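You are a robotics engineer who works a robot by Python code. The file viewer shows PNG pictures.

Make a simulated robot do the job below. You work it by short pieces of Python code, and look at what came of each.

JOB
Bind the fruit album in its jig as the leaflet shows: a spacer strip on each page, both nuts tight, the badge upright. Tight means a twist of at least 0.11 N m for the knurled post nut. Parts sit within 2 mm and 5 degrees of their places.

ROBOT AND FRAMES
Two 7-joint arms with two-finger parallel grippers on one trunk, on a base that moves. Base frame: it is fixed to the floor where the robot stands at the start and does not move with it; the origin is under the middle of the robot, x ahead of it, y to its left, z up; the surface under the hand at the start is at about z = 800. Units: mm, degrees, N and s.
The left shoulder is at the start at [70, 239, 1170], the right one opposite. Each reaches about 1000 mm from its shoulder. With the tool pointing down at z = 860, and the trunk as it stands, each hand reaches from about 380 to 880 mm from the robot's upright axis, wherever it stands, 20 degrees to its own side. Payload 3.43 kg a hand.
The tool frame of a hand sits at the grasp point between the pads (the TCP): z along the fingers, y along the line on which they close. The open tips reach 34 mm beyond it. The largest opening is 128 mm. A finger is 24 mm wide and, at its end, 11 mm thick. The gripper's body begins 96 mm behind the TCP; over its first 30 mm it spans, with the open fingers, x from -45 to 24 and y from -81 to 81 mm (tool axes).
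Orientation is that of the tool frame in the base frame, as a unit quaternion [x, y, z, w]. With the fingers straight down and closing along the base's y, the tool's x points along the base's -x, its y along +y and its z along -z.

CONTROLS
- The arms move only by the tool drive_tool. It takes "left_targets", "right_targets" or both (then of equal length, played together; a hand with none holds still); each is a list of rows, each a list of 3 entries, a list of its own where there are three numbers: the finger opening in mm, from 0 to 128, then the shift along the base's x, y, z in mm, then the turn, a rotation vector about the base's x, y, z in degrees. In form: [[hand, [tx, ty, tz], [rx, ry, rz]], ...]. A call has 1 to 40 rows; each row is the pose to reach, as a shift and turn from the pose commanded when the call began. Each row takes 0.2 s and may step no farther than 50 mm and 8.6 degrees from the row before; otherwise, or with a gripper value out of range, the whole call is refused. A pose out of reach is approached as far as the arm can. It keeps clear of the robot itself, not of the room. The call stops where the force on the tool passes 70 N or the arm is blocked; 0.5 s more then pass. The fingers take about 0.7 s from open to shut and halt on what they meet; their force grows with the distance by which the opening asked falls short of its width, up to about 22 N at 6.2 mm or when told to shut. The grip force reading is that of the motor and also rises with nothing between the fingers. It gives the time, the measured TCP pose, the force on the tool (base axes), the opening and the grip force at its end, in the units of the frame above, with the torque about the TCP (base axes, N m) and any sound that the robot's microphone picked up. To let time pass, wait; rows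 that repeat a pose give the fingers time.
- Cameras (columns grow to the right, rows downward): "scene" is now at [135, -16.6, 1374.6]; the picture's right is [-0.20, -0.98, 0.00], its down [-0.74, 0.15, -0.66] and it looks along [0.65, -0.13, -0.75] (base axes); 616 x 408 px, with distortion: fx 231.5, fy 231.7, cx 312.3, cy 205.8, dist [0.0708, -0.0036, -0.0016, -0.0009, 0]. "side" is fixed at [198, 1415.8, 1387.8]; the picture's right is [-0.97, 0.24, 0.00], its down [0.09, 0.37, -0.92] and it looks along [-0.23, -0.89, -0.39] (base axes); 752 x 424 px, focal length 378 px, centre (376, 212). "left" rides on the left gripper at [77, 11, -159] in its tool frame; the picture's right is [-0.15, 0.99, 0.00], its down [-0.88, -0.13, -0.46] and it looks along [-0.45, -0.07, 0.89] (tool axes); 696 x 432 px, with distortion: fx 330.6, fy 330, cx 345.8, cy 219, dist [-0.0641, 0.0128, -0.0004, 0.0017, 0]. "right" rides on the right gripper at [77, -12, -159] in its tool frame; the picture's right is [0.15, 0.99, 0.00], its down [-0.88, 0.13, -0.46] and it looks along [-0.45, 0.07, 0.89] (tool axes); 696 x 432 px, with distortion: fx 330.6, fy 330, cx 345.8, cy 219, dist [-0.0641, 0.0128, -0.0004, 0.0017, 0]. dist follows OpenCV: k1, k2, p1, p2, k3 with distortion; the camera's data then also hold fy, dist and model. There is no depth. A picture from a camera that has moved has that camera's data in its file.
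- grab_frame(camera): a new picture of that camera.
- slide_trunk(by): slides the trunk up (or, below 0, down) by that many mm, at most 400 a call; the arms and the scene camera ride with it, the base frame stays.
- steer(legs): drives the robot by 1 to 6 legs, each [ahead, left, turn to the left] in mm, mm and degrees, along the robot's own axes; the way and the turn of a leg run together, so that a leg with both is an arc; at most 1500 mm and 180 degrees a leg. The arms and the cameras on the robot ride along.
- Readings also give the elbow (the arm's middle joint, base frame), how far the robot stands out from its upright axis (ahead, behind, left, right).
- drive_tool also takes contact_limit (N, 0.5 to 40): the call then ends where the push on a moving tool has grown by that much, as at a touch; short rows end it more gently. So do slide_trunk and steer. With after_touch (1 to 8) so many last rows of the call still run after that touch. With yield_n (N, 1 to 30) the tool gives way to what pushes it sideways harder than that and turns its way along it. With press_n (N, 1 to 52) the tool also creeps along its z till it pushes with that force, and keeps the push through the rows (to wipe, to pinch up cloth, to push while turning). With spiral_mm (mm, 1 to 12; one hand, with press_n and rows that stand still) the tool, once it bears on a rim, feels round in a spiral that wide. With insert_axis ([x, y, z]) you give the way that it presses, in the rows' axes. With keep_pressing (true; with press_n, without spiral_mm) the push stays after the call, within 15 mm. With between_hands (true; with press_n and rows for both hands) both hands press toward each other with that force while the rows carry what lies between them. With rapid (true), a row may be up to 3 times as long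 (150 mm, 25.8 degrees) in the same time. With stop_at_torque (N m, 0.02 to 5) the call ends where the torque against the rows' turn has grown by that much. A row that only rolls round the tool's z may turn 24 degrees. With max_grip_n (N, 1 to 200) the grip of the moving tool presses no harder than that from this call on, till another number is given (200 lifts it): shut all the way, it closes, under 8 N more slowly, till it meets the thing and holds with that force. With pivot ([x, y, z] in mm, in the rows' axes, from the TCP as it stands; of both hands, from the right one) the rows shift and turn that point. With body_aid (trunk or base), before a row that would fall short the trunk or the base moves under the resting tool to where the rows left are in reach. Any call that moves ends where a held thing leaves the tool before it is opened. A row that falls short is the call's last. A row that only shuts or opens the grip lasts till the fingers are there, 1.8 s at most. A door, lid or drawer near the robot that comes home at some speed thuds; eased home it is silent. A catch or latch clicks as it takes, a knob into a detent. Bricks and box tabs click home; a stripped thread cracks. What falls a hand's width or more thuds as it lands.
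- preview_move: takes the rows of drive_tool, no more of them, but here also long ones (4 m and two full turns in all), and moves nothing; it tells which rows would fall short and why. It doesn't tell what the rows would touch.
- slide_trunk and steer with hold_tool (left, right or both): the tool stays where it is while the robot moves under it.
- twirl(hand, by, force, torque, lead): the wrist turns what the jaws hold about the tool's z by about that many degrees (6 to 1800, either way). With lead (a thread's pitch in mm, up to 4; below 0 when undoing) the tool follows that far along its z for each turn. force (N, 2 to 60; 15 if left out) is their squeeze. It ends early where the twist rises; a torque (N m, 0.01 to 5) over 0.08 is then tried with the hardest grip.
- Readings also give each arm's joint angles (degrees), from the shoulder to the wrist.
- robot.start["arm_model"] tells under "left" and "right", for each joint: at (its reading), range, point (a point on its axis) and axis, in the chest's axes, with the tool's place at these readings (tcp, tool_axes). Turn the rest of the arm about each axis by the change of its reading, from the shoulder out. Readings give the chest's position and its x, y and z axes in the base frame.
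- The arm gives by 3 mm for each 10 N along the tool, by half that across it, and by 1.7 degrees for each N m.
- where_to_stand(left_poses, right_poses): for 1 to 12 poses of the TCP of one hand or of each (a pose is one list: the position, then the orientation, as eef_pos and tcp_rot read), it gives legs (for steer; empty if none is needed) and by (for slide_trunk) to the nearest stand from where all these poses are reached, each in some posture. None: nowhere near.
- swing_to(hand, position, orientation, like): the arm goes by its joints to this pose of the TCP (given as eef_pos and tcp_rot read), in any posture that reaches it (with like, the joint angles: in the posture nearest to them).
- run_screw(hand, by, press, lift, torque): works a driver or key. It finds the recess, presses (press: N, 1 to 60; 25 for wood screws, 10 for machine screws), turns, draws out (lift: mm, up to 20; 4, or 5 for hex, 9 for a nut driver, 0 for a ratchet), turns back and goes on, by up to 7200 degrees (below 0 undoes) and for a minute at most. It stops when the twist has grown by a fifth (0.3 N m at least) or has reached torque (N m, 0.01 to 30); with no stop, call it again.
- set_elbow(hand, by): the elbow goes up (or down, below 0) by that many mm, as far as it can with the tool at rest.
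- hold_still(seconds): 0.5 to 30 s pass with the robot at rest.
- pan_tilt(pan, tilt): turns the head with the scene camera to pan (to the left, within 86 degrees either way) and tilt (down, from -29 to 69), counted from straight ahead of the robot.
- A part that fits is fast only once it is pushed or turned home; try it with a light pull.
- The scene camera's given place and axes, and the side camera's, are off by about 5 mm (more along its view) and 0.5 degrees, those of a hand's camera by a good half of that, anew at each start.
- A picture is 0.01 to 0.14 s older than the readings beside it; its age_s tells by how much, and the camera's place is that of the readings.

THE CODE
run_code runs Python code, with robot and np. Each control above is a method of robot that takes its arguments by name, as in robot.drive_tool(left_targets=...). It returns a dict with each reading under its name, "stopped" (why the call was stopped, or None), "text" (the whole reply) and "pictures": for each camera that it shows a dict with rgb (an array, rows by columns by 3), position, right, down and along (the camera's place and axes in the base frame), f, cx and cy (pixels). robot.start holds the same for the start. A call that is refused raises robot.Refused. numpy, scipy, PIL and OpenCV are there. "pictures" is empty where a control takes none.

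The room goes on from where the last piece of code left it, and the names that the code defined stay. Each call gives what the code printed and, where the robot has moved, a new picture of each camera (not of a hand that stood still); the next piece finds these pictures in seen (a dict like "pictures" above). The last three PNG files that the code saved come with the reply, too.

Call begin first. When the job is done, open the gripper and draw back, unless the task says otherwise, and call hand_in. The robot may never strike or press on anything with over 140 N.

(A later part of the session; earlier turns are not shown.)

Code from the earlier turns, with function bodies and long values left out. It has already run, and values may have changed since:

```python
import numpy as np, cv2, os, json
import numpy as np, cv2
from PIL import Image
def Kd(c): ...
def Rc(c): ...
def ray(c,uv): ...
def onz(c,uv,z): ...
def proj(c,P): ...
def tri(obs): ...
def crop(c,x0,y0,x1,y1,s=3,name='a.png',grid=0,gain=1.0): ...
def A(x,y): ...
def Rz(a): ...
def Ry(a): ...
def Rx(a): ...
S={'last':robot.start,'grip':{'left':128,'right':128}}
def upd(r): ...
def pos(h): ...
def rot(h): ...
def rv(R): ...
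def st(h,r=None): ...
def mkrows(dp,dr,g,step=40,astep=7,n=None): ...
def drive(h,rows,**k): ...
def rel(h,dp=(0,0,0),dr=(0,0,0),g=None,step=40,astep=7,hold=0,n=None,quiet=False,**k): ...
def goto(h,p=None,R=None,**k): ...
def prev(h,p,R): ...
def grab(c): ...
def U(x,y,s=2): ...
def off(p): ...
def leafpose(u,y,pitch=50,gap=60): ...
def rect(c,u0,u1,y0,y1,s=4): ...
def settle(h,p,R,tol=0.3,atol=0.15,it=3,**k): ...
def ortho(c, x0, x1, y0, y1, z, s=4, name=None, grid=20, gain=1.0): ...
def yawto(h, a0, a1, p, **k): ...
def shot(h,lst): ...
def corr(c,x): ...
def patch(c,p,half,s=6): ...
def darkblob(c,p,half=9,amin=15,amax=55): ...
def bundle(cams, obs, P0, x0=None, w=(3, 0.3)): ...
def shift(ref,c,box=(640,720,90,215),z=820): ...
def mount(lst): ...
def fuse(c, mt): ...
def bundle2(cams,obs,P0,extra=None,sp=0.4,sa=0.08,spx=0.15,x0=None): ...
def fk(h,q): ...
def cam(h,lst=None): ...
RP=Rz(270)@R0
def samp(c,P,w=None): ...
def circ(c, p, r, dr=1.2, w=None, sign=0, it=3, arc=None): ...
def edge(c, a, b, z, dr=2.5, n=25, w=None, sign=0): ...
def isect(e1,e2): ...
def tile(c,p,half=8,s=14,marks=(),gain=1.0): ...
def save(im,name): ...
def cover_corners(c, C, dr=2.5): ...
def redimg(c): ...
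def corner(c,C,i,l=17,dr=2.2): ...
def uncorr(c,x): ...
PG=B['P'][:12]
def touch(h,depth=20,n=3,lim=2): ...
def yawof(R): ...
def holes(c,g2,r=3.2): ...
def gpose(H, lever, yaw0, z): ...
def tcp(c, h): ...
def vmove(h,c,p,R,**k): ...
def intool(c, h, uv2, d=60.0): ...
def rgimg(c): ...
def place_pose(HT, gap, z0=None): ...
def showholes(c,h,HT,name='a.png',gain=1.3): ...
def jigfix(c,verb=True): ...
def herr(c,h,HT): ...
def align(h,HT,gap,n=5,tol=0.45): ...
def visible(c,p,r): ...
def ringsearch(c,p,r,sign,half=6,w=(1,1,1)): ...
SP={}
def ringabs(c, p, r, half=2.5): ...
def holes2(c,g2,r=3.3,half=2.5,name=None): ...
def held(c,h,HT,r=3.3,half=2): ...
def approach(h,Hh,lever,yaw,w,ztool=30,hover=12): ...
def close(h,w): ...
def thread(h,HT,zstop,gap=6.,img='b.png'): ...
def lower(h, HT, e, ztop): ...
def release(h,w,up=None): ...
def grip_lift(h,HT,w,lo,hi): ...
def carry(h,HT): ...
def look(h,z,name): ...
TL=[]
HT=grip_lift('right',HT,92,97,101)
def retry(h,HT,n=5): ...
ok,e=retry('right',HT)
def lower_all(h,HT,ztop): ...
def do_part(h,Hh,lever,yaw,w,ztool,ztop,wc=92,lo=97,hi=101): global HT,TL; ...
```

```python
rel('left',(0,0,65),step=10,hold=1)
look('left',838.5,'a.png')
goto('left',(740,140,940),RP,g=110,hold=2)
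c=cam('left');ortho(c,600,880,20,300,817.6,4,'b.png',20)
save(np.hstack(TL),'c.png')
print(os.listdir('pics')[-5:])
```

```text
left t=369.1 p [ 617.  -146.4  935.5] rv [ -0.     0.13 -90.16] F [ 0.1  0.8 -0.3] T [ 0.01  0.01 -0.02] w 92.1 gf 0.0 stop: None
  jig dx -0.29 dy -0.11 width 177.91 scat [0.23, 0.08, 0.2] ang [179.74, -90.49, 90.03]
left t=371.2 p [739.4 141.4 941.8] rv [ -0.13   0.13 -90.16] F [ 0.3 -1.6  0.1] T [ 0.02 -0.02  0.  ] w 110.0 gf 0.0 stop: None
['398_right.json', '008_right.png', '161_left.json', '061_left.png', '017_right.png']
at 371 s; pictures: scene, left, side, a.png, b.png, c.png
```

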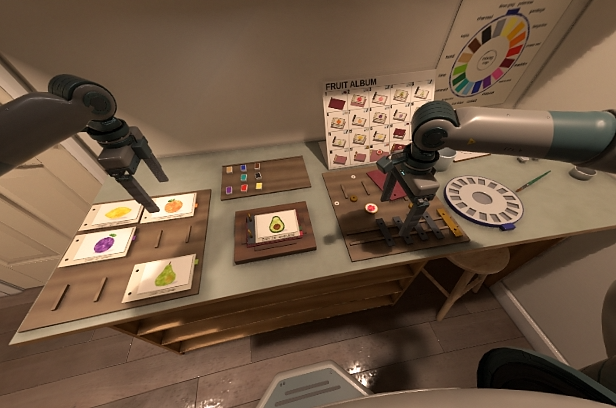

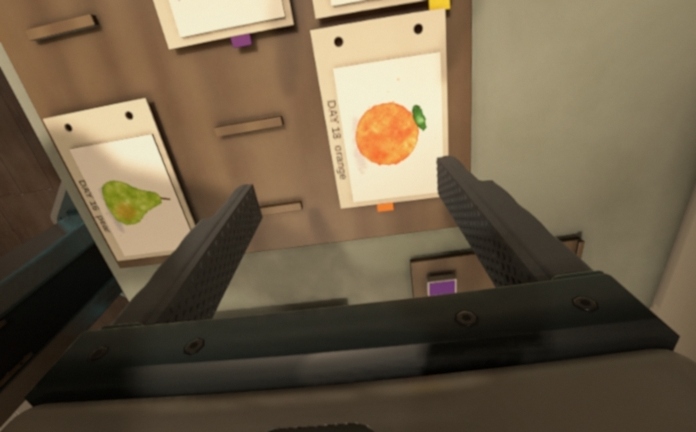

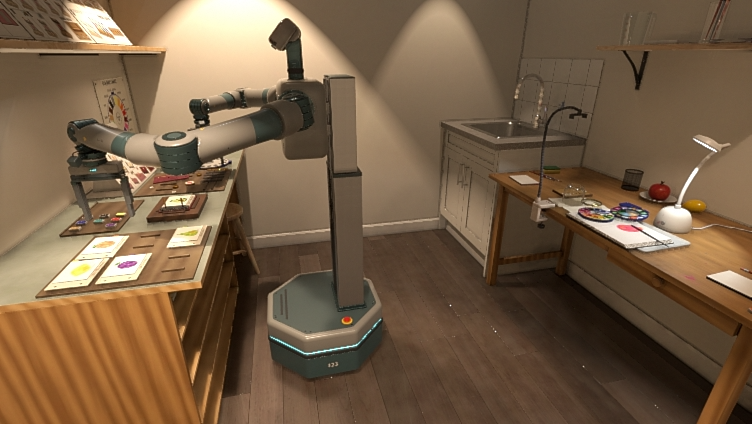

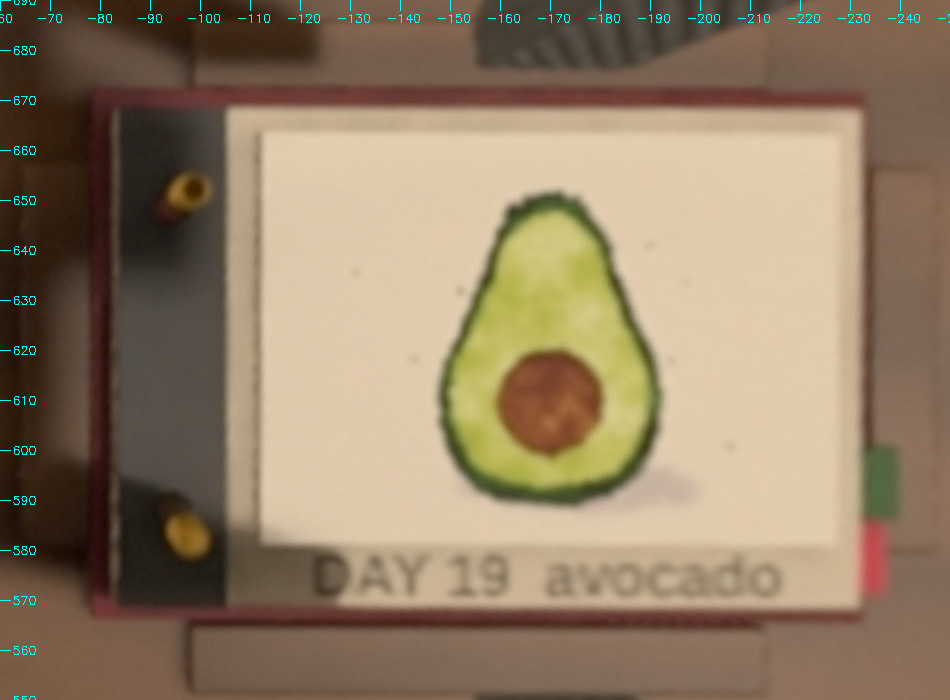

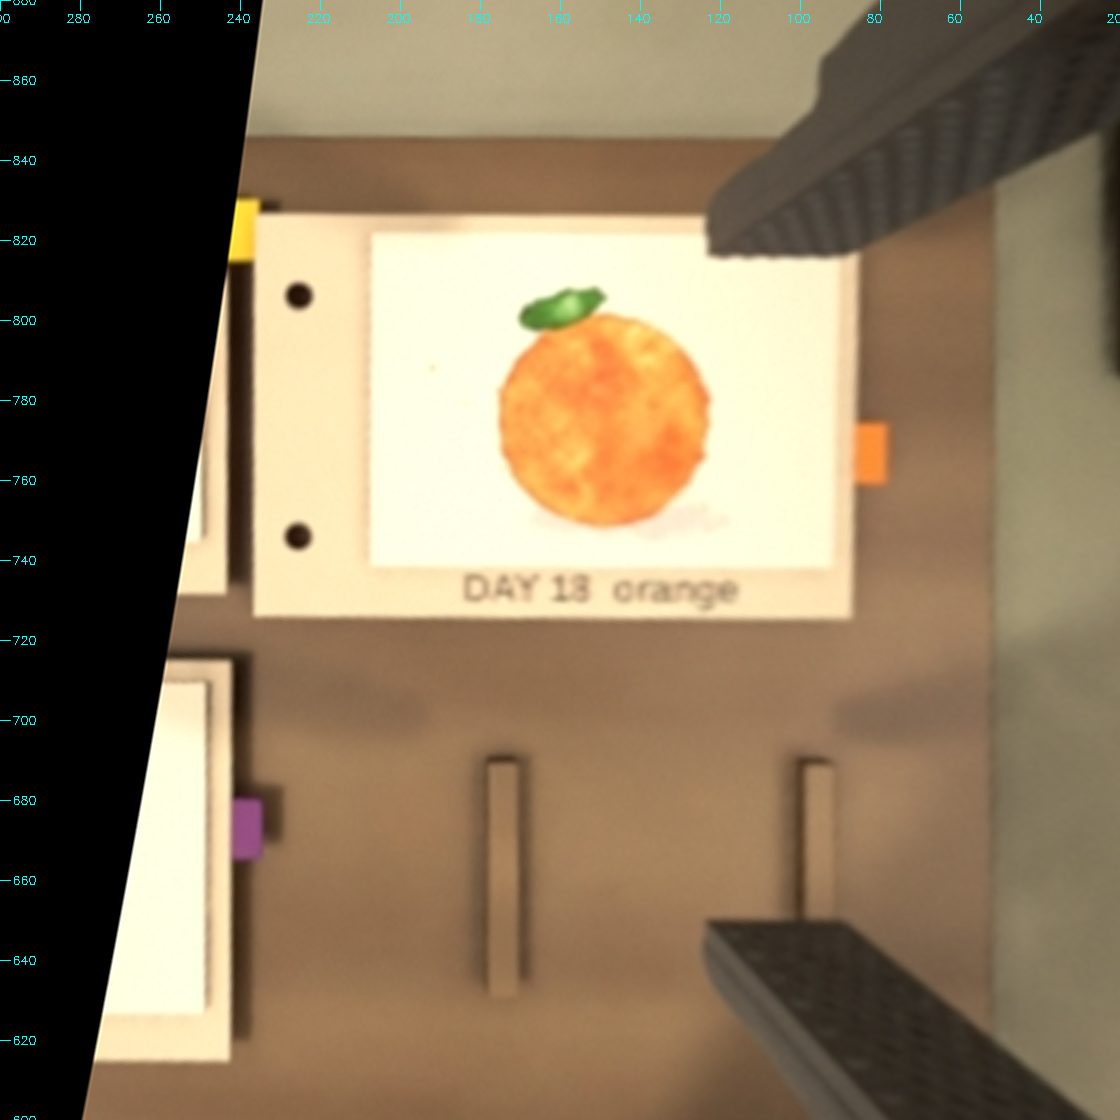

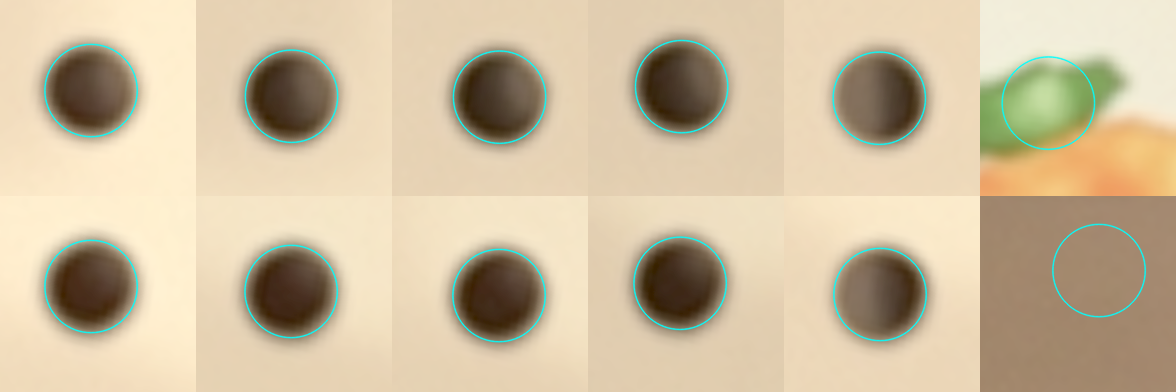

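```python
fs=sorted(f for f in os.listdir('pics') if f.endswith('left.json'))
for f in fs[-26:]:
    j=json.load(open('pics/'+f));print(f,{k:j[k] for k in j if k in('position','time_s','taken','age_s')})
print(j.keys())
```

```text
411_left.json {'position': [750.2, 241.7, 1102.1], 'age_s': 0.049}
417_left.json {'position': [750.0, 241.5, 1102.2], 'age_s': 0.035}
424_left.json {'position': [797.7, 232.0, 1023.2], 'age_s': 0.053}
426_left.json {'position': [801.0, 231.8, 1012.4], 'age_s': 0.051}
428_left.json {'position': [798.7, 230.7, 1006.7], 'age_s': 0.048}
430_left.json {'position': [799.0, 229.7, 1004.9], 'age_s': 0.044}
432_left.json {'position': [798.7, 230.9, 1022.3], 'age_s': 0.025}
435_left.json {'position': [777.5, 193.1, 1097.8], 'age_s': 0.053}
437_left.json {'position': [629.5, -69.8, 1072.8], 'age_s': 0.051}
439_left.json {'position': [628.7, -68.3, 1069.5], 'age_s': 0.049}
441_left.json {'position': [628.8, -70.3, 1071.3], 'age_s': 0.047}
443_left.json {'position': [629.1, -68.5, 1058.2], 'age_s': 0.026}
444_left.json {'position': [629.1, -68.5, 1058.2], 'age_s': 0.026}
446_left.json {'position': [629.0, -68.4, 1058.1], 'age_s': 0.041}
448_left.json {'position': [628.3, -69.2, 1031.9], 'age_s': 0.045}
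449_left.json {'position': [628.3, -69.2, 1031.9], 'age_s': 0.045}
451_left.json {'position': [628.5, -69.1, 1031.9], 'age_s': 0.031}
453_left.json {'position': [628.7, -68.9, 1031.8], 'age_s': 0.035}
454_left.json {'position': [628.7, -68.9, 1031.8], 'age_s': 0.035}
456_left.json {'position': [629.5, -67.8, 1031.2], 'age_s': 0.049}
457_left.json {'position': [629.5, -67.8, 1031.2], 'age_s': 0.049}
459_left.json {'position': [629.3, -68.5, 1029.9], 'age_s': 0.026}
460_left.json {'position': [629.3, -68.5, 1029.9], 'age_s': 0.026}
462_left.json {'position': [629.6, -68.5, 1093.8], 'age_s': 0.035}
464_left.json {'position': [751.3, 219.4, 1099.9], 'age_s': 0.047}
465_left.json {'position': [751.3, 219.4, 1099.9], 'age_s': 0.047}
dict_keys(['position', 'right', 'down', 'along', 'f', 'cx', 'cy', 'fy', 'dist', 'model', 'age_s'])
at 371 s; pictures: none, as the robot has not moved
```

```python
ims=[np.array(Image.open('pics/%d_left.png'%k).convert('RGB')) for k in (428,430,432,435)]
save(np.vstack([np.hstack(ims[:2]),np.hstack(ims[2:])]),'a.png')
save(np.hstack([crop(ims[2],225,160,305,240,8,None,gain=1.5),crop(ims[2],390,135,470,215,8,None,gain=1.5)]),'b.png')
```

```text
at 371 s; pictures: a.png, b.png
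```

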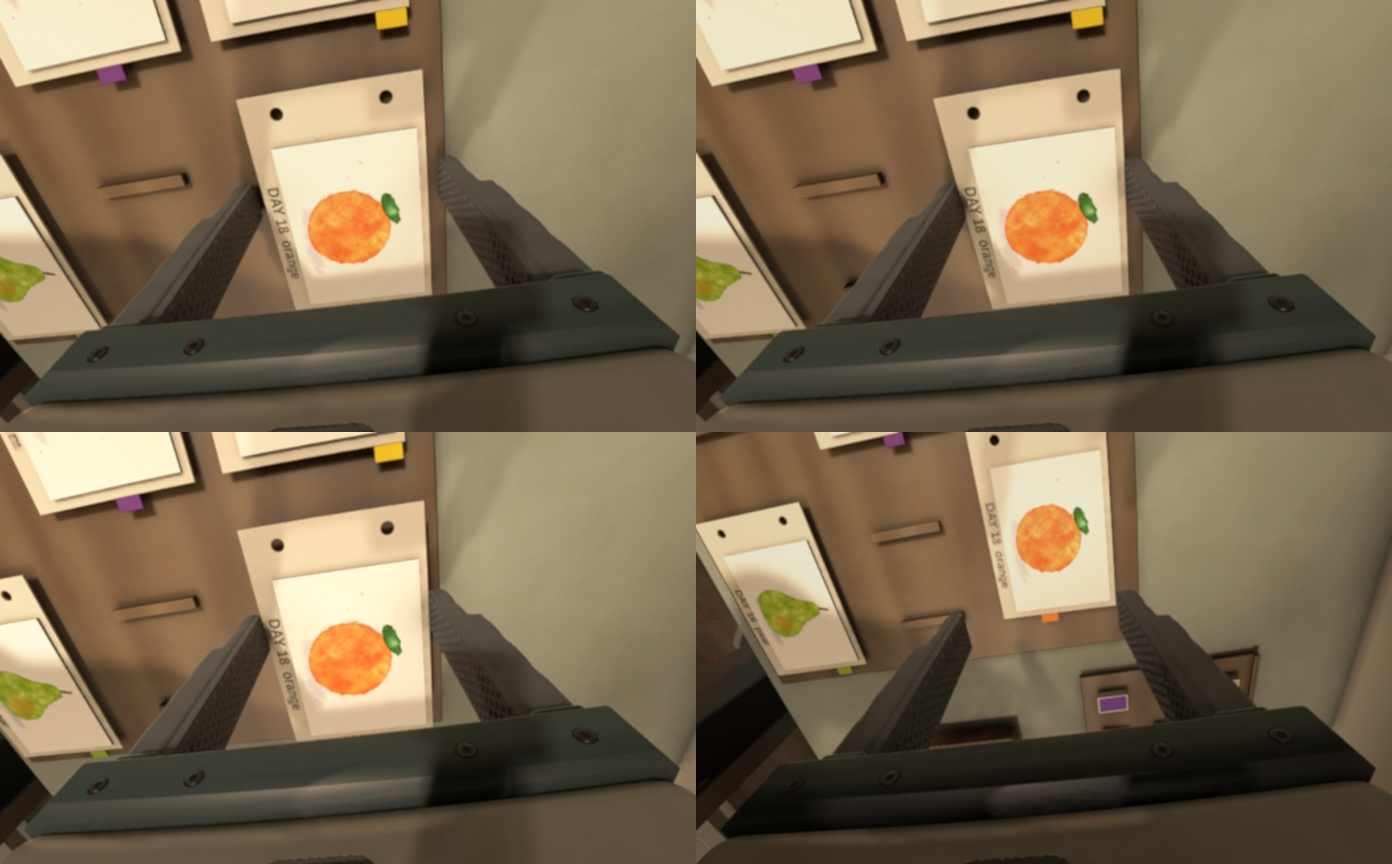

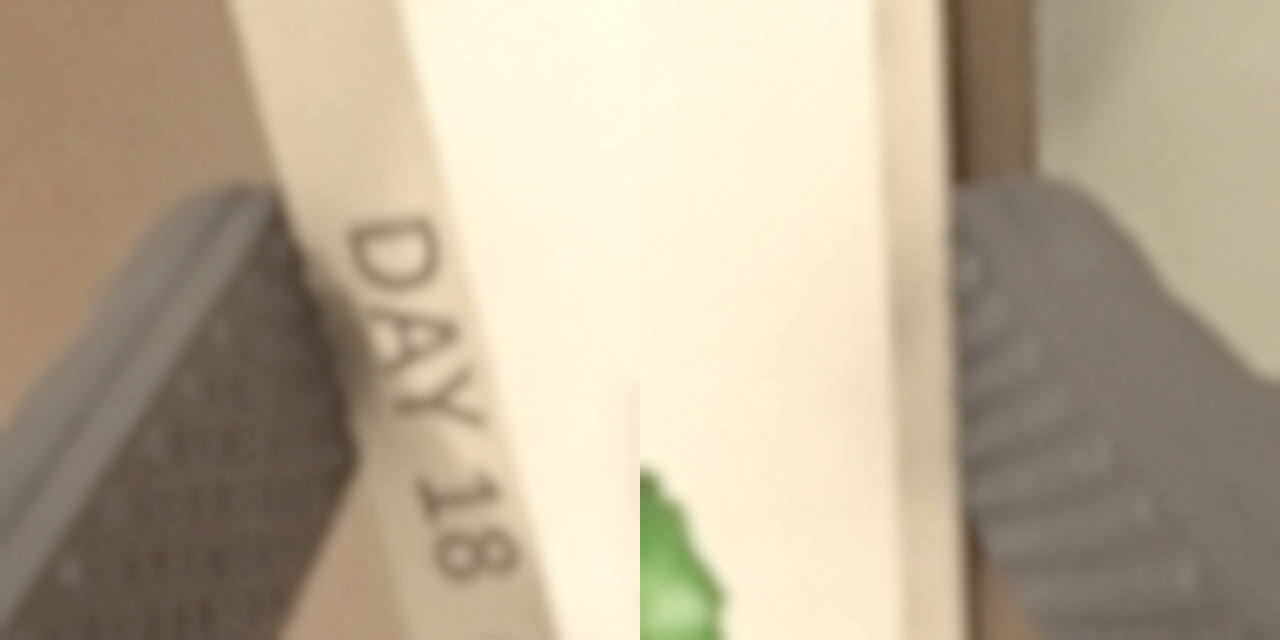

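```python
HOLD={}
def drive(h,rows,**k):
    r=upd(robot.drive_tool(**{h+'_targets':rows},**k)); S['grip'][h]=rows[-1][0]
    for l in r['text'].split('\n'):
        if any(w in l.lower() for w in ('sound','heard','thud','click','crack','microphone')): print('   SOUND:',l)
    if r['stopped'] and 'as much as was asked' not in r['stopped']:
        st(h);raise RuntimeError(r['stopped'])
    if h in HOLD and abs(r[h+'_grip_width']-HOLD[h])>1.2:
        st(h);raise RuntimeError('grip changed')
    return r
def close(h,w):
    g0=S['grip'][h]; n=max(1,int((g0-w)//3.5)); gs=list(np.linspace(g0,w,n+1)[1:])+[w,w]
    drive(h,[[float(g),[0,0,0],[0,0,0]] for g in gs]);st(h)
def grip_lift(h,HT,w,lo,hi,side=(0,0)):
    close(h,w)
    c=cam(h);HT=held(c,h,HT);print('held',HT.ravel())
    assert lo<S['last'][h+'_grip_width']<hi and S['last'][h+'_gripper_force']>5
    HOLD[h]=S['last'][h+'_grip_width']
    if any(side): rel(h,(side[0],side[1],.5),step=2,quiet=True)
    rel(h,(0,0,18),step=4,hold=1,quiet=True)
    c=cam(h);H2=held(c,h,HT);print('lifted',H2.ravel(),S['last'][h+'_grip_width'])
    return HT
def smooth(h,p,R=None,v=14):
    # eased move, at most v mm a row
    dp=np.array(p,float)-pos(h);dr=np.zeros(3) if R is None else rv(R@rot(h).T)
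    n=int(np.ceil(max(np.linalg.norm(dp)/v,np.linalg.norm(dr)/5)*1.57))+1;assert n<=40,n
    s=(1-np.cos(np.pi*np.arange(1,n+1)/n))/2
    return drive(h,[[float(S['grip'][h]),list(dp*t),list(dr*t)] for t in s])
def carry(h,HT,via):
    p,R=place_pose(HT,22)
    for q in via:
        smooth(h,[q[0],q[1],pos(h)[2]],R,18)
    smooth(h,[pos(h)[0],pos(h)[1],p[2]],R)
    smooth(h,p,R,18)
    c=jigfix(cam(h));print('over',held(c,h,HT).ravel())
    p,R=place_pose(HT,7);vmove(h,c,p,R,step=5,hold=2,quiet=True)
def release(h,w,up=None):
    HOLD.pop(h,None)
    rel(h,(0,0,0.3),g=w,hold=3,quiet=True)
    rel(h,(0,0,935-pos(h)[2] if up is None else up),step=10,hold=1)
TL=[]
HT=approach('left',np.array([[806.3,225.3,817.7],[746.2,225.5,817.7]]),50,270,110,ztool=27.8)
HT=grip_lift('left',HT,96,97,101,side=(0,-3))
save(np.hstack(TL),'a.png')
```

```text
off [0.92 0.33 8.65] len 59.773263066713085
off [-0.44  1.09  8.94] len 59.602126919640476
left t=376.5 p [775.3 173.3 846.3] rv [  0.13  -0.13 -90.65] F [-1.  0.  0.] T [ 0.02  0.03 -0.01] w 110.0 gf 0.0 stop: None
in tool [ 49.96  31.11  28.13  49.87 -28.89  28.13]
in tool [ 49.05  29.9   27.99  48.98 -30.1   27.99]
left t=378.7 p [776.6 175.6 845.5] rv [ -0.    -0.   -90.65] F [-0.1 -0.9  0.6] T [-0.01  0.   -0.03] w 99.2 gf 11.7 stop: None
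held [ 48.9   30.04  27.54  48.92 -29.96  27.54]
lifted [ 49.07  30.02  27.41  49.11 -29.98  27.41] 99.2
at 381 s; pictures: scene, left, side, a.png
```

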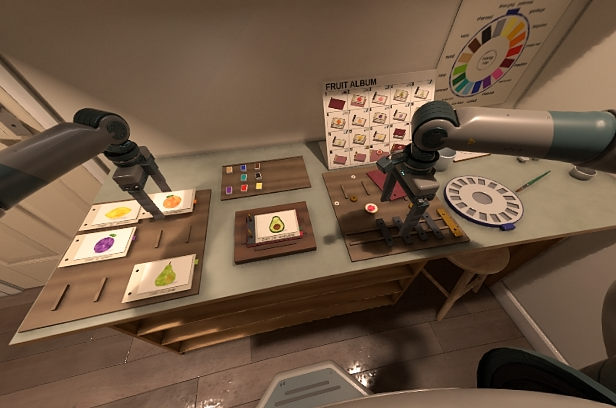

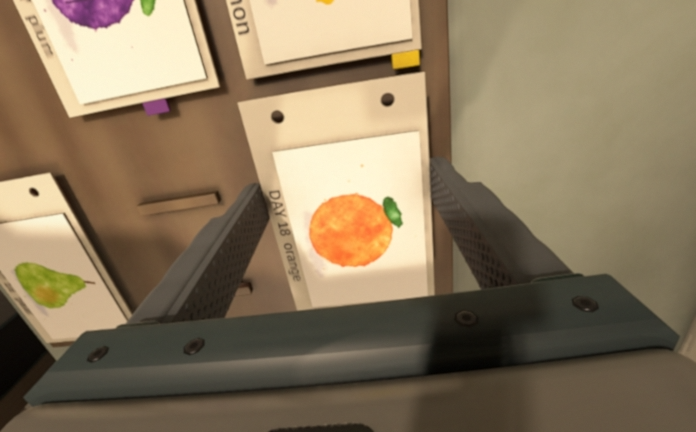

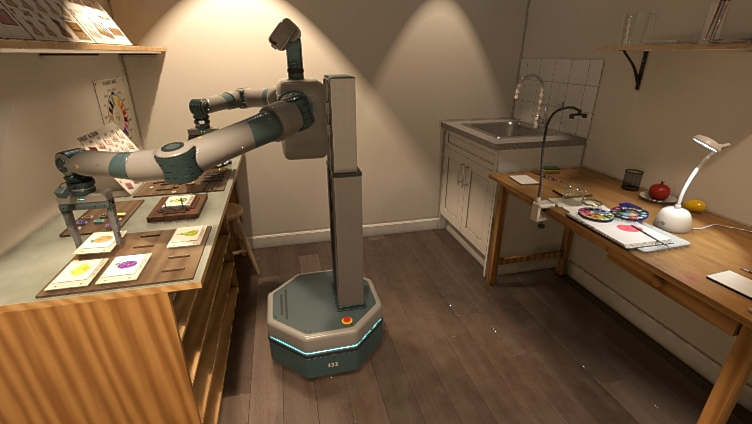

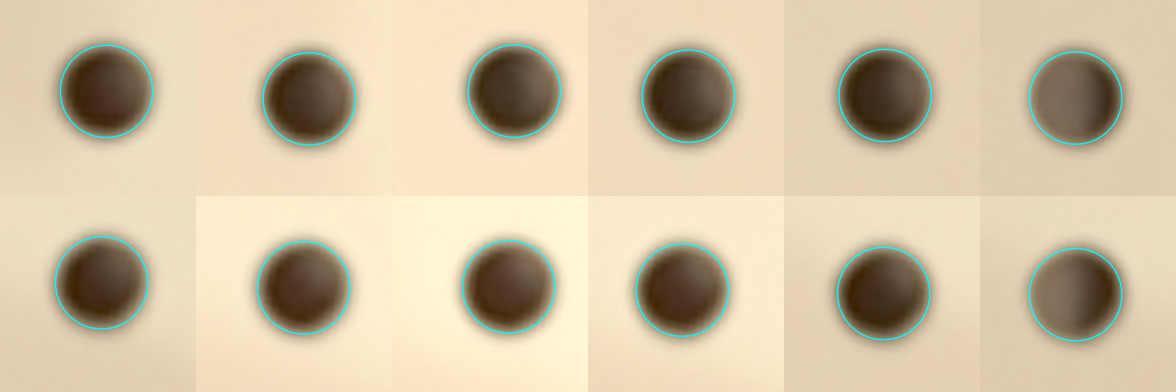

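```python
carry('left',HT,[(640,80)])
ok,e=thread('left',HT,0)
if not ok: ok,e=retry('left',HT)
assert ok
z=lower_all('left',HT,841.5)
```

```text
jig dx -0.97 dy -0.23 width 178.17 scat [0.22, 0.06, 0.19] ang [179.86, -90.58, 89.85]
over [ 48.67  30.18  27.84  48.85 -29.82  27.84]
  jig dx -1.38 dy 0.04 width 177.37 scat [0.26, 0.08, 0.16] ang [179.53, -90.51, 89.91]
err [-0.11  0.65  5.29 -0.09  0.72  5.55]
  jig dx 0.55 dy -0.30 width 177.84 scat [0.21, 0.08, 0.16] ang [179.54, -90.47, 90.13]
err [-0.12  0.02  5.88 -0.1   0.11  6.21]
left t=395.4 p [ 619.2 -146.   906.3] rv [  0.25  -0.38 -90.24] F [ 0.   0.5 -0.3] T [ 0.02 -0.05  0.02] w 99.2 gf 12.2 stop: stopped in row 6 (left hand): the force on the tool changed by as much as was asked; the commanded pose now lies on the row's line, as far along as the tool got
  jig dx 1.39 dy 0.04 width 177.91 scat [0.3, 0.08, 0.18] ang [179.49, -90.44, 89.33]
after [ 0.2  -0.43  1.11  0.22 -0.44  1.51]
retry [ 0.25 -0.45  1.11  0.27 -0.45  1.51]
  now [-0.69 -0.92  1.5  -0.67 -0.86  1.89]
left t=398.3 p [ 617.9 -145.9  898.6] rv [  0.25  -0.38 -90.24] F [-0.3  0.  -0.2] T [0.04 0.01 0.02] w 99.2 gf 11.3 stop: None
after [ 0.81  0.23 -5.85  0.83  0.22 -5.49]
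left t=400.5 p [ 617.2 -144.5  891. ] rv [  0.25  -0.38 -90.24] F [ 0.5 -0.3  0.4] T [-0.01  0.01  0.04] w 99.2 gf 11.8 stop: stopped in row 5 (left hand): the force on the tool changed by as much as was asked; the commanded pose now lies on the row's line, as far along as the tool got
  jig dx -0.34 dy -0.29 width 177.12 scat [0.41, 0.07, 0.19] ang [179.72, -90.4, 89.63]
down [ -0.31   0.36 -12.93  -0.3    0.38 -12.56] top at 863.7385202609173 want 841.5
left t=403.3 p [ 617.7 -143.3  872. ] rv [  0.13  -0.64 -90.16] F [0.4 0.6 1.9] T [-0.13  0.05  0.06] w 99.3 gf 11.7 stop: None
  jig dx 0.67 dy 0.85 width 178.32 scat [0.51, 0.05, 0.13] ang [178.79, -90.43, 89.79]
down [ -0.75   1.01 -32.85  -0.73   1.13 -32.42] top at 843.8495001361482 want 841.5
at 403 s; pictures: scene, left, side, b.png
```

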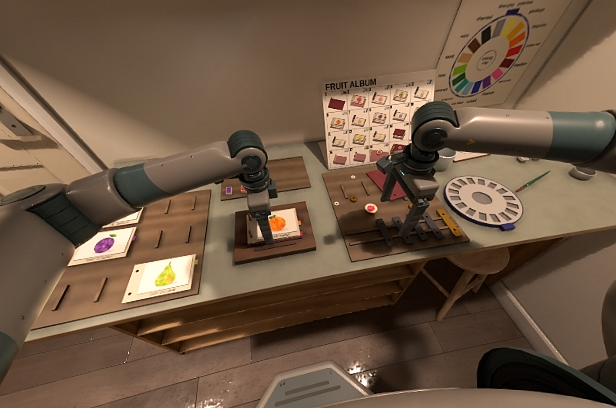

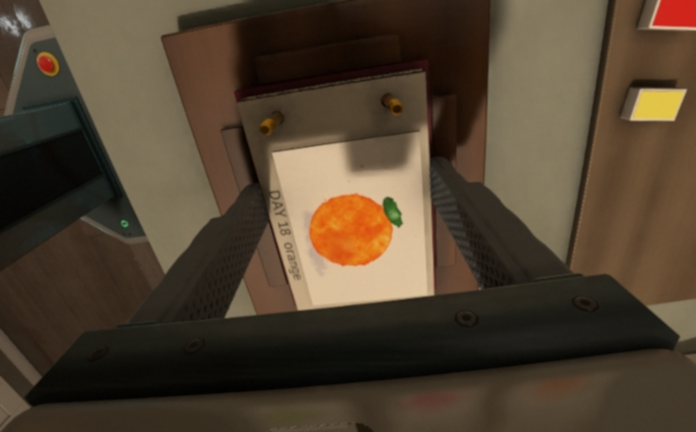

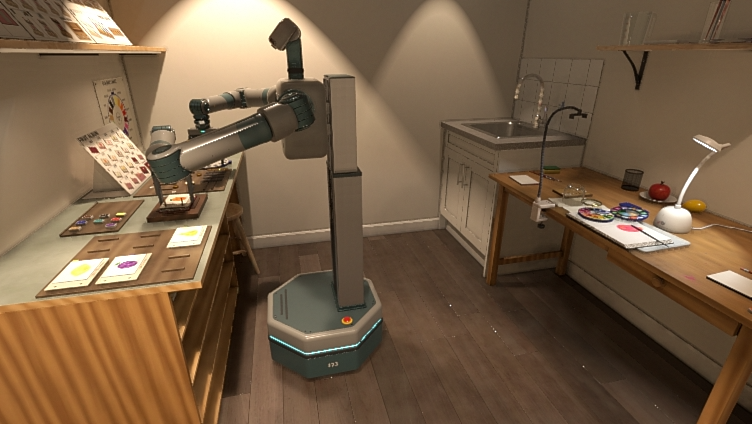

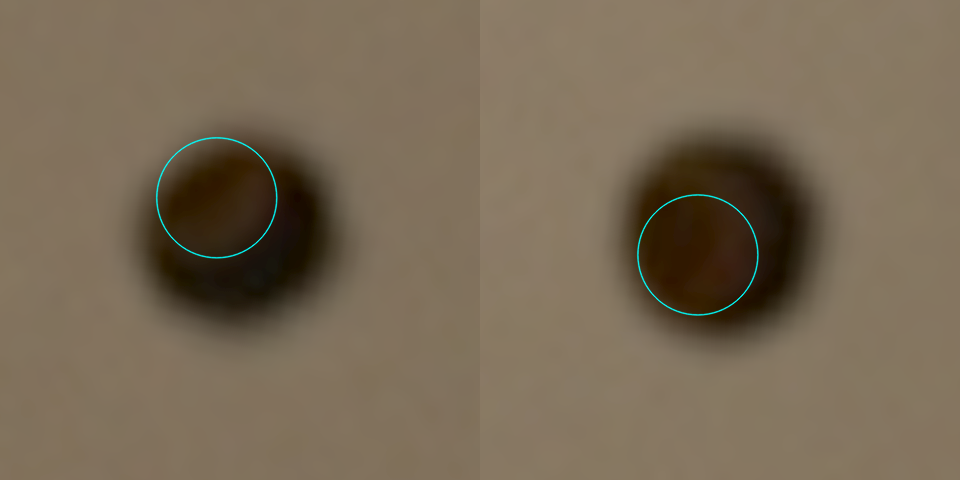

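```python
release('left',110);look('left',841,'a.png')
goto('left',(666,300,930),RP,quiet=True)
def do_part(h,Hh,lever,yaw,w,ztool,ztop,via,wc=96,lo=97,hi=101):
    global HT,TL
    TL=[]
    HT=approach(h,Hh,lever,yaw,w,ztool=ztool)
    assert abs(HT[:,2].mean()-ztool)<1.3 and abs(HT[:,1].mean())<1.5
    HT=grip_lift(h,HT,wc,lo,hi)
    carry(h,HT,via)
    ok,e=thread(h,HT,0)
    if not ok: ok,e=retry(h,HT)
    assert ok
    return lower_all(h,HT,ztop)
z=do_part('right',np.array(SP[2]),0,-90,112,28.8,845,[(590,-320)])
```

```text
left t=406.4 p [ 617.2 -144.2  935.2] rv [ -0.    -0.51 -90.16] F [-0.6  0.9  0.6] T [0.03 0.03 0.  ] w 110.2 gf 0.1 stop: None
  jig dx 0.04 dy -0.67 width 178.03 scat [0.14, 0.1, 0.16] ang [179.84, -90.44, 89.43]
off [-0.74  0.29  9.4 ] len 60.16522250107942
off [-0.23 -0.83  7.01] len 59.73480382566888
right t=415.0 p [ 539.9 -488.7  846.3] rv [ -0.    -0.13 -90.4 ] F [-0.2  0.9 -0.2] T [ 0.03 -0.02 -0.02] w 111.7 gf 0.0 stop: None
in tool [ -0.63  29.71  28.66  -0.64 -30.29  28.66]
right t=416.4 p [ 539.5 -488.5  846.4] rv [ -0.13  -0.   -90.4 ] F [ 0.1 -1.1  1.6] T [ 0.03 -0.06  0.03] w 99.5 gf 12.7 stop: None
held [ -1.06  29.73  28.32  -1.18 -30.27  28.32]
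lifted [ -1.37  29.92  30.39  -2.3  -30.07  30.39] 99.5
  jig dx -1.43 dy -0.00 width 178.33 scat [0.16, 0.1, 0.1] ang [179.51, -90.67, 89.56]
over [ -1.41  29.73  30.25  -1.57 -30.27  30.25]
  jig dx -1.41 dy 0.25 width 177.57 scat [0.12, 0.11, 0.09] ang [179.6, -90.63, 89.56]
err [-1.26 -1.07  7.13 -1.24 -0.71  7.07]
  jig dx -1.66 dy -0.26 width 177.65 scat [0.15, 0.06, 0.07] ang [179.54, -90.66, 89.74]
err [-0.29  0.29  4.97 -0.27  0.14  4.87]
right t=431.9 p [619.4 -93.6 906.4] rv [ -0.     0.13 -90.49] F [0.  0.5 0.5] T [0.   0.03 0.  ] w 99.5 gf 12.7 stop: stopped in row 5 (right hand): the force on the tool changed by as much as was asked; the commanded pose now lies on the row's line, as far along as the tool got
  jig dx -1.62 dy 0.01 width 177.58 scat [0.12, 0.06, 0.1] ang [179.63, -90.52, 89.77]
after [1.16 0.33 1.56 1.17 0.2  1.4 ]
retry [1.15 0.37 1.56 1.16 0.24 1.4 ]
  now [-0.12  0.56  1.28 -0.1   0.43  1.18]
right t=434.8 p [616.8 -93.2 900.2] rv [ -0.     0.13 -90.49] F [-0.3  0.5 -1. ] T [ 0.05  0.03 -0.05] w 99.5 gf 12.8 stop: None
after [-0.85  0.27 -4.45 -0.83  0.11 -4.55]
right t=438.7 p [617.9 -95.3 873.6] rv [ -0.     0.25 -90.32] F [ 0.2 -0.1  1.5] T [-0.04  0.11 -0.02] w 99.5 gf 12.8 stop: None
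  jig dx -0.99 dy -0.15 width 177.63 scat [0.12, 0.06, 0.06] ang [179.76, -90.4, 89.91]
down [ -0.21  -0.15 -30.61  -0.19  -0.17 -30.81] top at 845.7718820117855 want 845
at 439 s; pictures: scene, right, left, side, a.png, b.png
```

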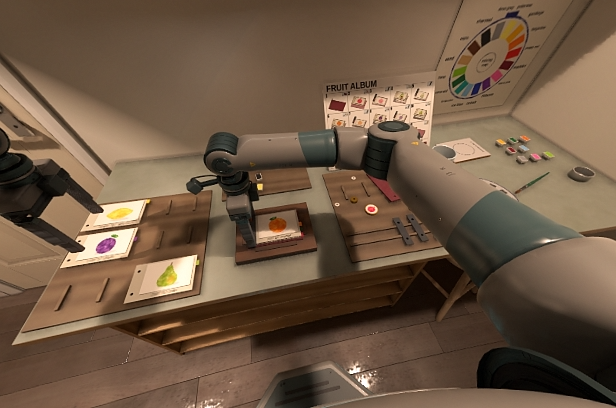

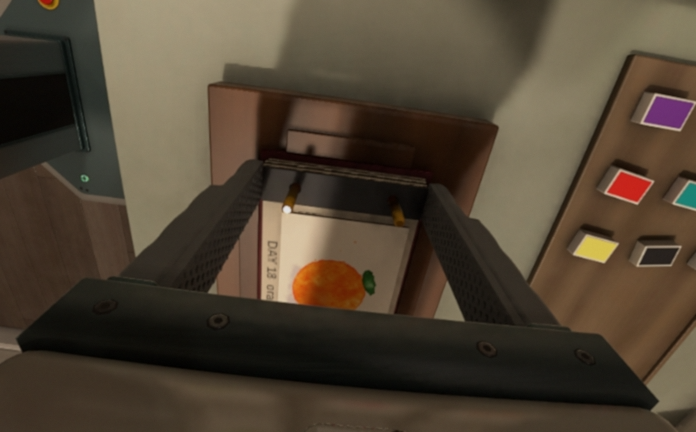

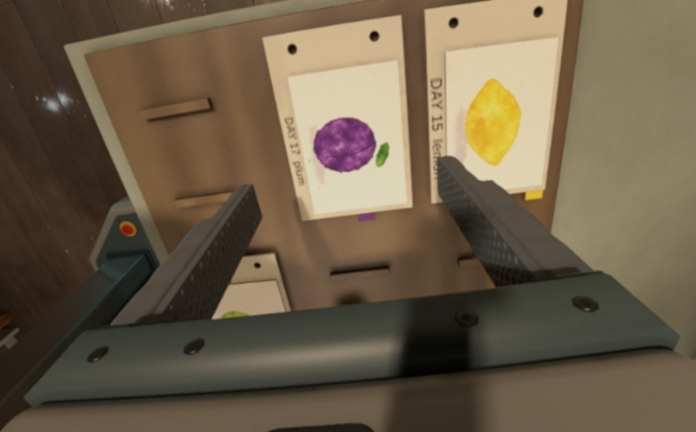

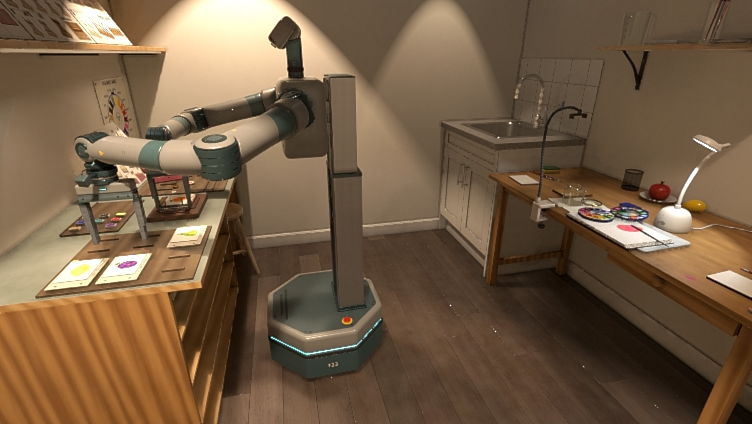

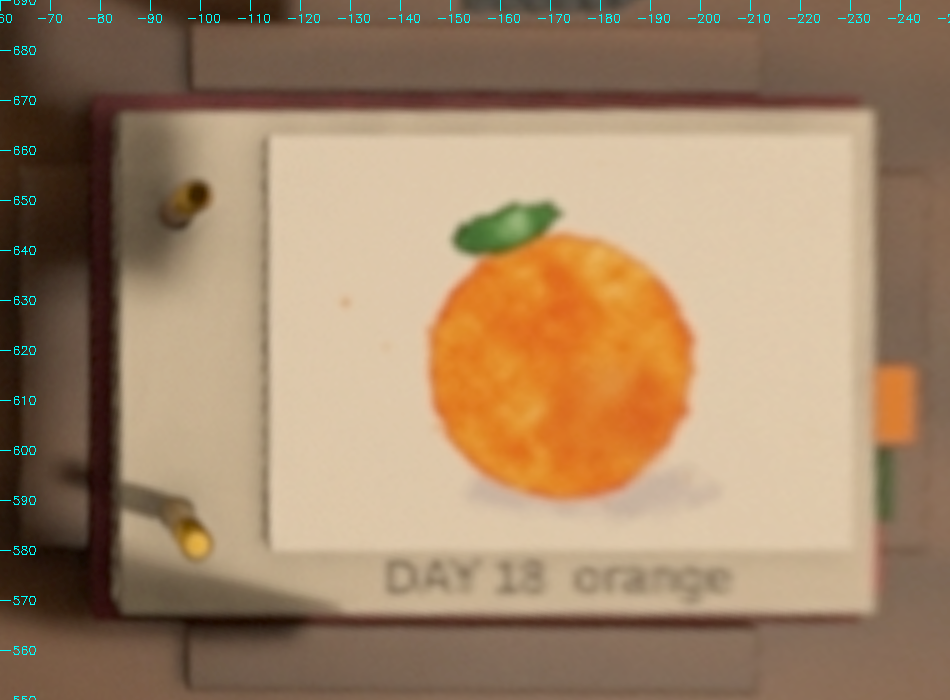

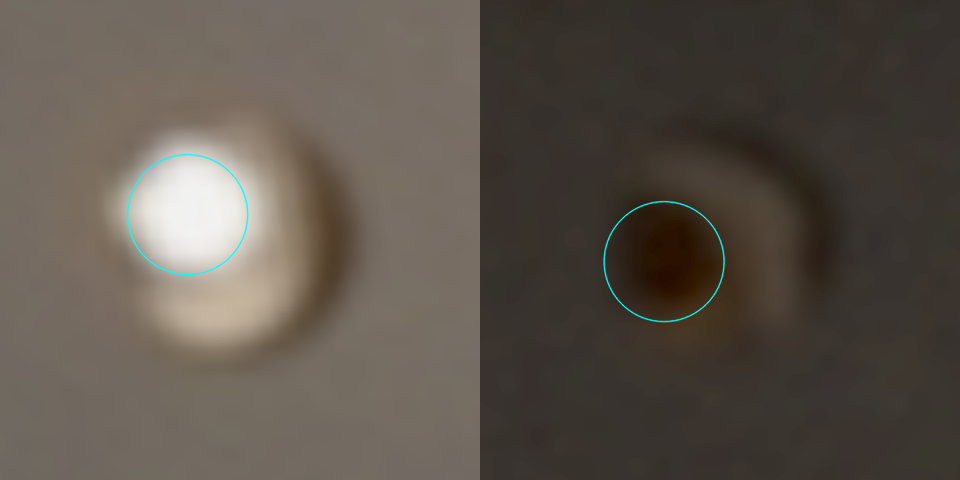

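```python
release('right',110);look('right',843,'a.png')
goto('right',(537,-544,930),RP,quiet=True)
z=do_part('left',PG[6:8],50,270,106,28,846.5,[(640,80)])
```

```text
right t=442.0 p [618.9 -94.4 937.5] rv [ -0.13   0.38 -90.4 ] F [-0.1  1.1  1.5] T [-0.01 -0.02  0.01] w 109.5 gf 0.0 stop: None
  jig dx -1.18 dy 0.47 width 177.92 scat [0.16, 0.06, 0.11] ang [179.67, -90.45, 89.7]
off [-1.31  0.25  7.91] len 59.90699936098661
off [1.23 0.87 8.76] len 59.88471671829945
left t=449.3 p [666.4 332.  845.1] rv [ -0.25  -0.25 -90.24] F [-0.4 -0.1 -0.6] T [-0.02 -0.02  0.04] w 106.3 gf 0.0 stop: None
in tool [ 48.98  29.02  27.24  49.08 -30.98  27.24]
in tool [ 49.44  30.33  28.09  49.55 -29.67  28.09]
left t=451.3 p [666.1 330.6 846. ] rv [  0.13   0.25 -90.65] F [-0.8 -0.1 -0.1] T [ 0.02 -0.01  0.  ] w 99.4 gf 10.9 stop: None
held [ 50.49  29.75  27.97  50.02 -30.24  27.97]
lifted [ 50.67  29.71  28.02  50.13 -30.29  28.02] 99.4
  jig dx -0.41 dy -0.05 width 177.65 scat [0.33, 0.06, 0.2] ang [179.73, -90.47, 89.78]
over [ 49.99  30.03  25.35  49.88 -29.97  25.35]
  jig dx -0.25 dy 0.52 width 177.41 scat [0.39, 0.09, 0.13] ang [179.11, -90.35, 89.41]
err [-0.98 -0.42  8.2  -0.96 -0.35  8.39]
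  jig dx -0.20 dy 0.02 width 177.26 scat [0.33, 0.07, 0.16] ang [179.51, -90.35, 89.77]
err [ 0.29 -0.29  4.74  0.31 -0.23  4.9 ]
left t=469.6 p [ 617.5 -145.9  902.2] rv [  0.25  -0.   -90.65] F [-0.6  0.2 -0.8] T [0.   0.02 0.03] w 99.5 gf 9.7 stop: stopped in row 9 (left hand): the force on the tool changed by as much as was asked; the commanded pose now lies on the row's line, as far along as the tool got
  jig dx -0.90 dy 0.40 width 177.86 scat [0.51, 0.06, 0.13] ang [179.72, -90.39, 89.34]
after [ 0.65  0.52 -2.35  0.67  0.6  -2.15]
retry [ 0.67  0.14 -2.35  0.68  0.22 -2.15]
  now [-0.35  0.   -2.59 -0.33  0.09 -2.33]
left t=471.7 p [ 617.4 -147.4  901.5] rv [  0.25  -0.   -90.65] F [-0.2 -0.6 -0.4] T [ 0.    0.01 -0.02] w 99.5 gf 10.7 stop: stopped in row 5 (left hand): the force on the tool changed by as much as was asked; the commanded pose now lies on the row's line, as far along as the tool got
retry [ 0.04 -0.72 -3.62  0.06 -0.66 -3.41]
  now [ 0.39 -0.09 -3.47  0.41 -0.   -3.26]
left t=473.8 p [ 617.  -146.4  896.9] rv [  0.25  -0.   -90.65] F [ 0.5 -0.3  0. ] T [0.01 0.   0.  ] w 99.5 gf 10.5 stop: None
after [-0.47 -0.01 -8.16 -0.45  0.07 -7.96]
left t=475.4 p [ 616.6 -145.6  892.8] rv [  0.25  -0.   -90.65] F [ 0.5 -0.2 -0.7] T [ 0.02  0.   -0.02] w 99.5 gf 10.6 stop: stopped in row 6 (left hand): the force on the tool changed by as much as was asked; the commanded pose now lies on the row's line, as far along as the tool got
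  jig dx 0.10 dy 0.05 width 178.32 scat [0.45, 0.06, 0.11] ang [179.75, -90.39, 89.77]
down [ -1.41   0.87 -12.5   -1.4    0.97 -12.3 ] top at 864.0797297432839 want 846.5
left t=477.5 p [ 618.5 -145.2  889.6] rv [  0.25  -0.   -90.65] F [-0.5 -0.3 -1. ] T [0.01 0.   0.04] w 99.5 gf 10.6 stop: stopped in row 4 (left hand): the force on the tool changed by as much as was asked; the commanded pose now lies on the row's line, as far along as the tool got
  jig dx -1.19 dy 0.08 width 177.99 scat [0.39, 0.06, 0.17] ang [179.4, -90.43, 89.14]
down [  1.07   0.67 -15.1    1.08   0.71 -14.97] top at 861.445078301233 want 846.5
left t=479.5 p [ 616.5 -146.9  888.3] rv [  0.25  -0.   -90.65] F [0.7 1.7 0.3] T [0.02 0.03 0.01] w 99.5 gf 10.8 stop: stopped in row 4 (left hand): the force on the tool changed by as much as was asked; the commanded pose now lies on the row's line, as far along as the tool got
  jig dx -0.15 dy -0.66 width 178.10 scat [0.52, 0.07, 0.13] ang [179.51, -90.44, 89.83]
down [ -0.72  -0.85 -16.42  -0.7   -0.76 -16.24] top at 860.1518696615775 want 846.5
left t=481.3 p [ 618.  -146.4  885.6] rv [  0.13  -0.13 -90.65] F [-1.1  0.5 -0.4] T [-0.03  0.01  0.  ] w 99.5 gf 10.3 stop: stopped in row 3 (left hand): the force on the tool changed by as much as was asked; the commanded pose now lies on the row's line, as far along as the tool got
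  jig dx -0.42 dy -0.90 width 177.14 scat [0.32, 0.05, 0.15] ang [179.38, -90.41, 89.53]
down [  0.49   0.02 -18.64   0.51   0.18 -18.49] top at 857.9156370941447 want 846.5
left t=483.1 p [ 617.4 -146.4  886.6] rv [  0.25  -0.   -90.65] F [ 0.2  0.5 -0.4] T [ 0.03 -0.01  0.  ] w 99.5 gf 10.8 stop: stopped in row 3 (left hand): the force on the tool changed by as much as was asked; the commanded pose now lies on the row's line, as far along as the tool got
  jig dx 0.39 dy -0.42 width 178.34 scat [0.52, 0.07, 0.17] ang [179.56, -90.29, 89.56]
down [ -0.56  -0.6  -17.6   -0.54  -0.54 -17.4 ] top at 858.9818458584025 want 846.5
at 483 s; pictures: scene, right, left, side, a.png, b.png
```

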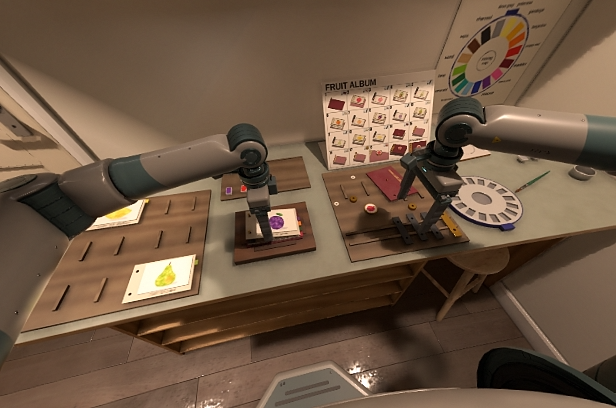

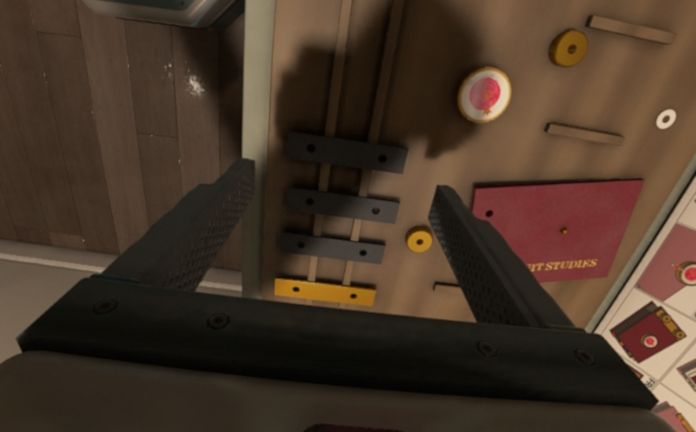

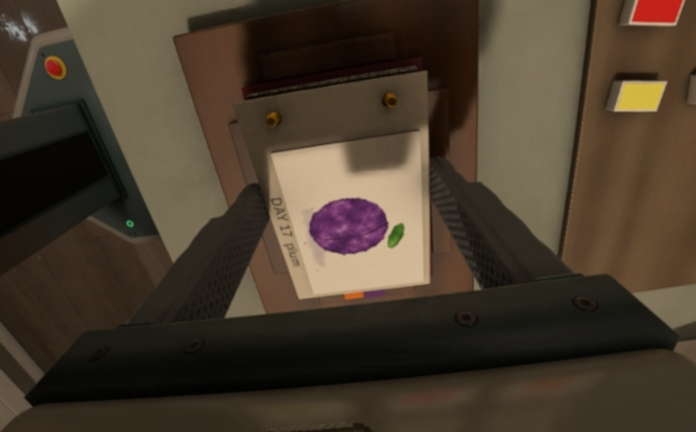

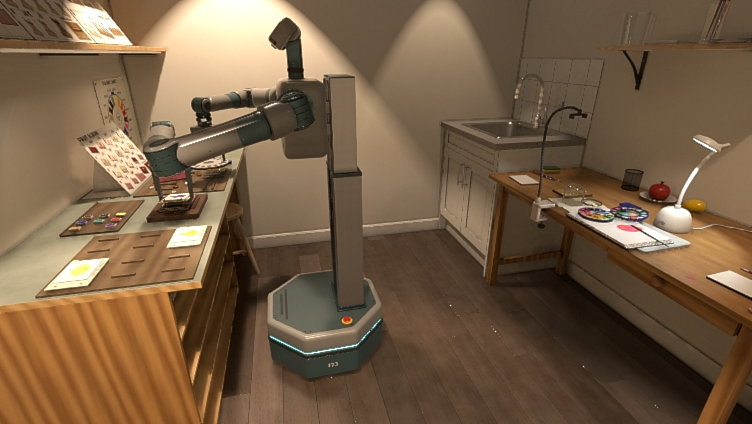

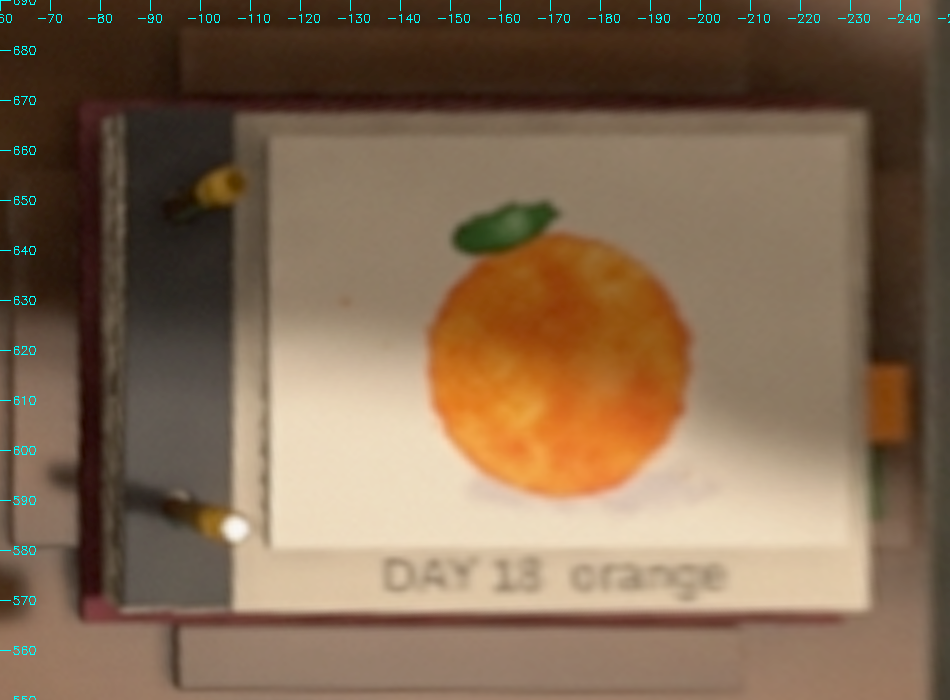

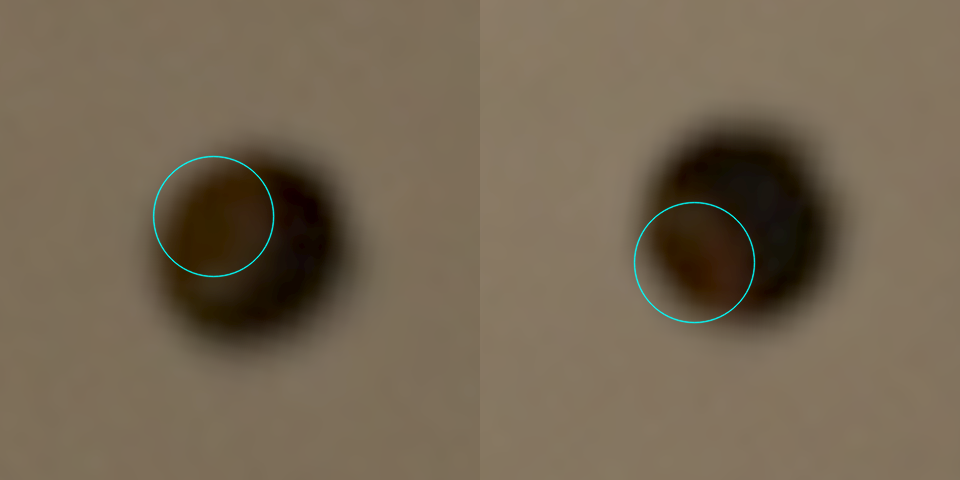

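```python
c=jigfix(cam('left'))
crop(c,210,50,470,310,4,'a.png',20,1.2)
# page corners in the picture
uv=np.array([(233.5,103),(426,70.5),(429.5,284.5),(299.5,298.5)],float)
K,d=Kd(c)
obj=np.array([(0,0,0),(100,0,0),(100,-150,0),(0,-150,0)],float)
ok,rvec,tvec=cv2.solvePnP(obj,uv,K,d,flags=cv2.SOLVEPNP_IPPE)
W=(obj@cv2.Rodrigues(rvec)[0].T+tvec.ravel())@Rc(c).T+c['position'];print(W)
```

```text
jig dx 0.42 dy -0.58 width 178.39 scat [0.46, 0.1, 0.15] ang [179.38, -90.45, 89.82]
[[ 567.78  -84.79  863.14]
 [ 667.77  -85.5   864.63]
 [ 666.98 -234.44  846.91]
 [ 566.99 -233.74  845.43]]
at 483 s; pictures: a.png
```

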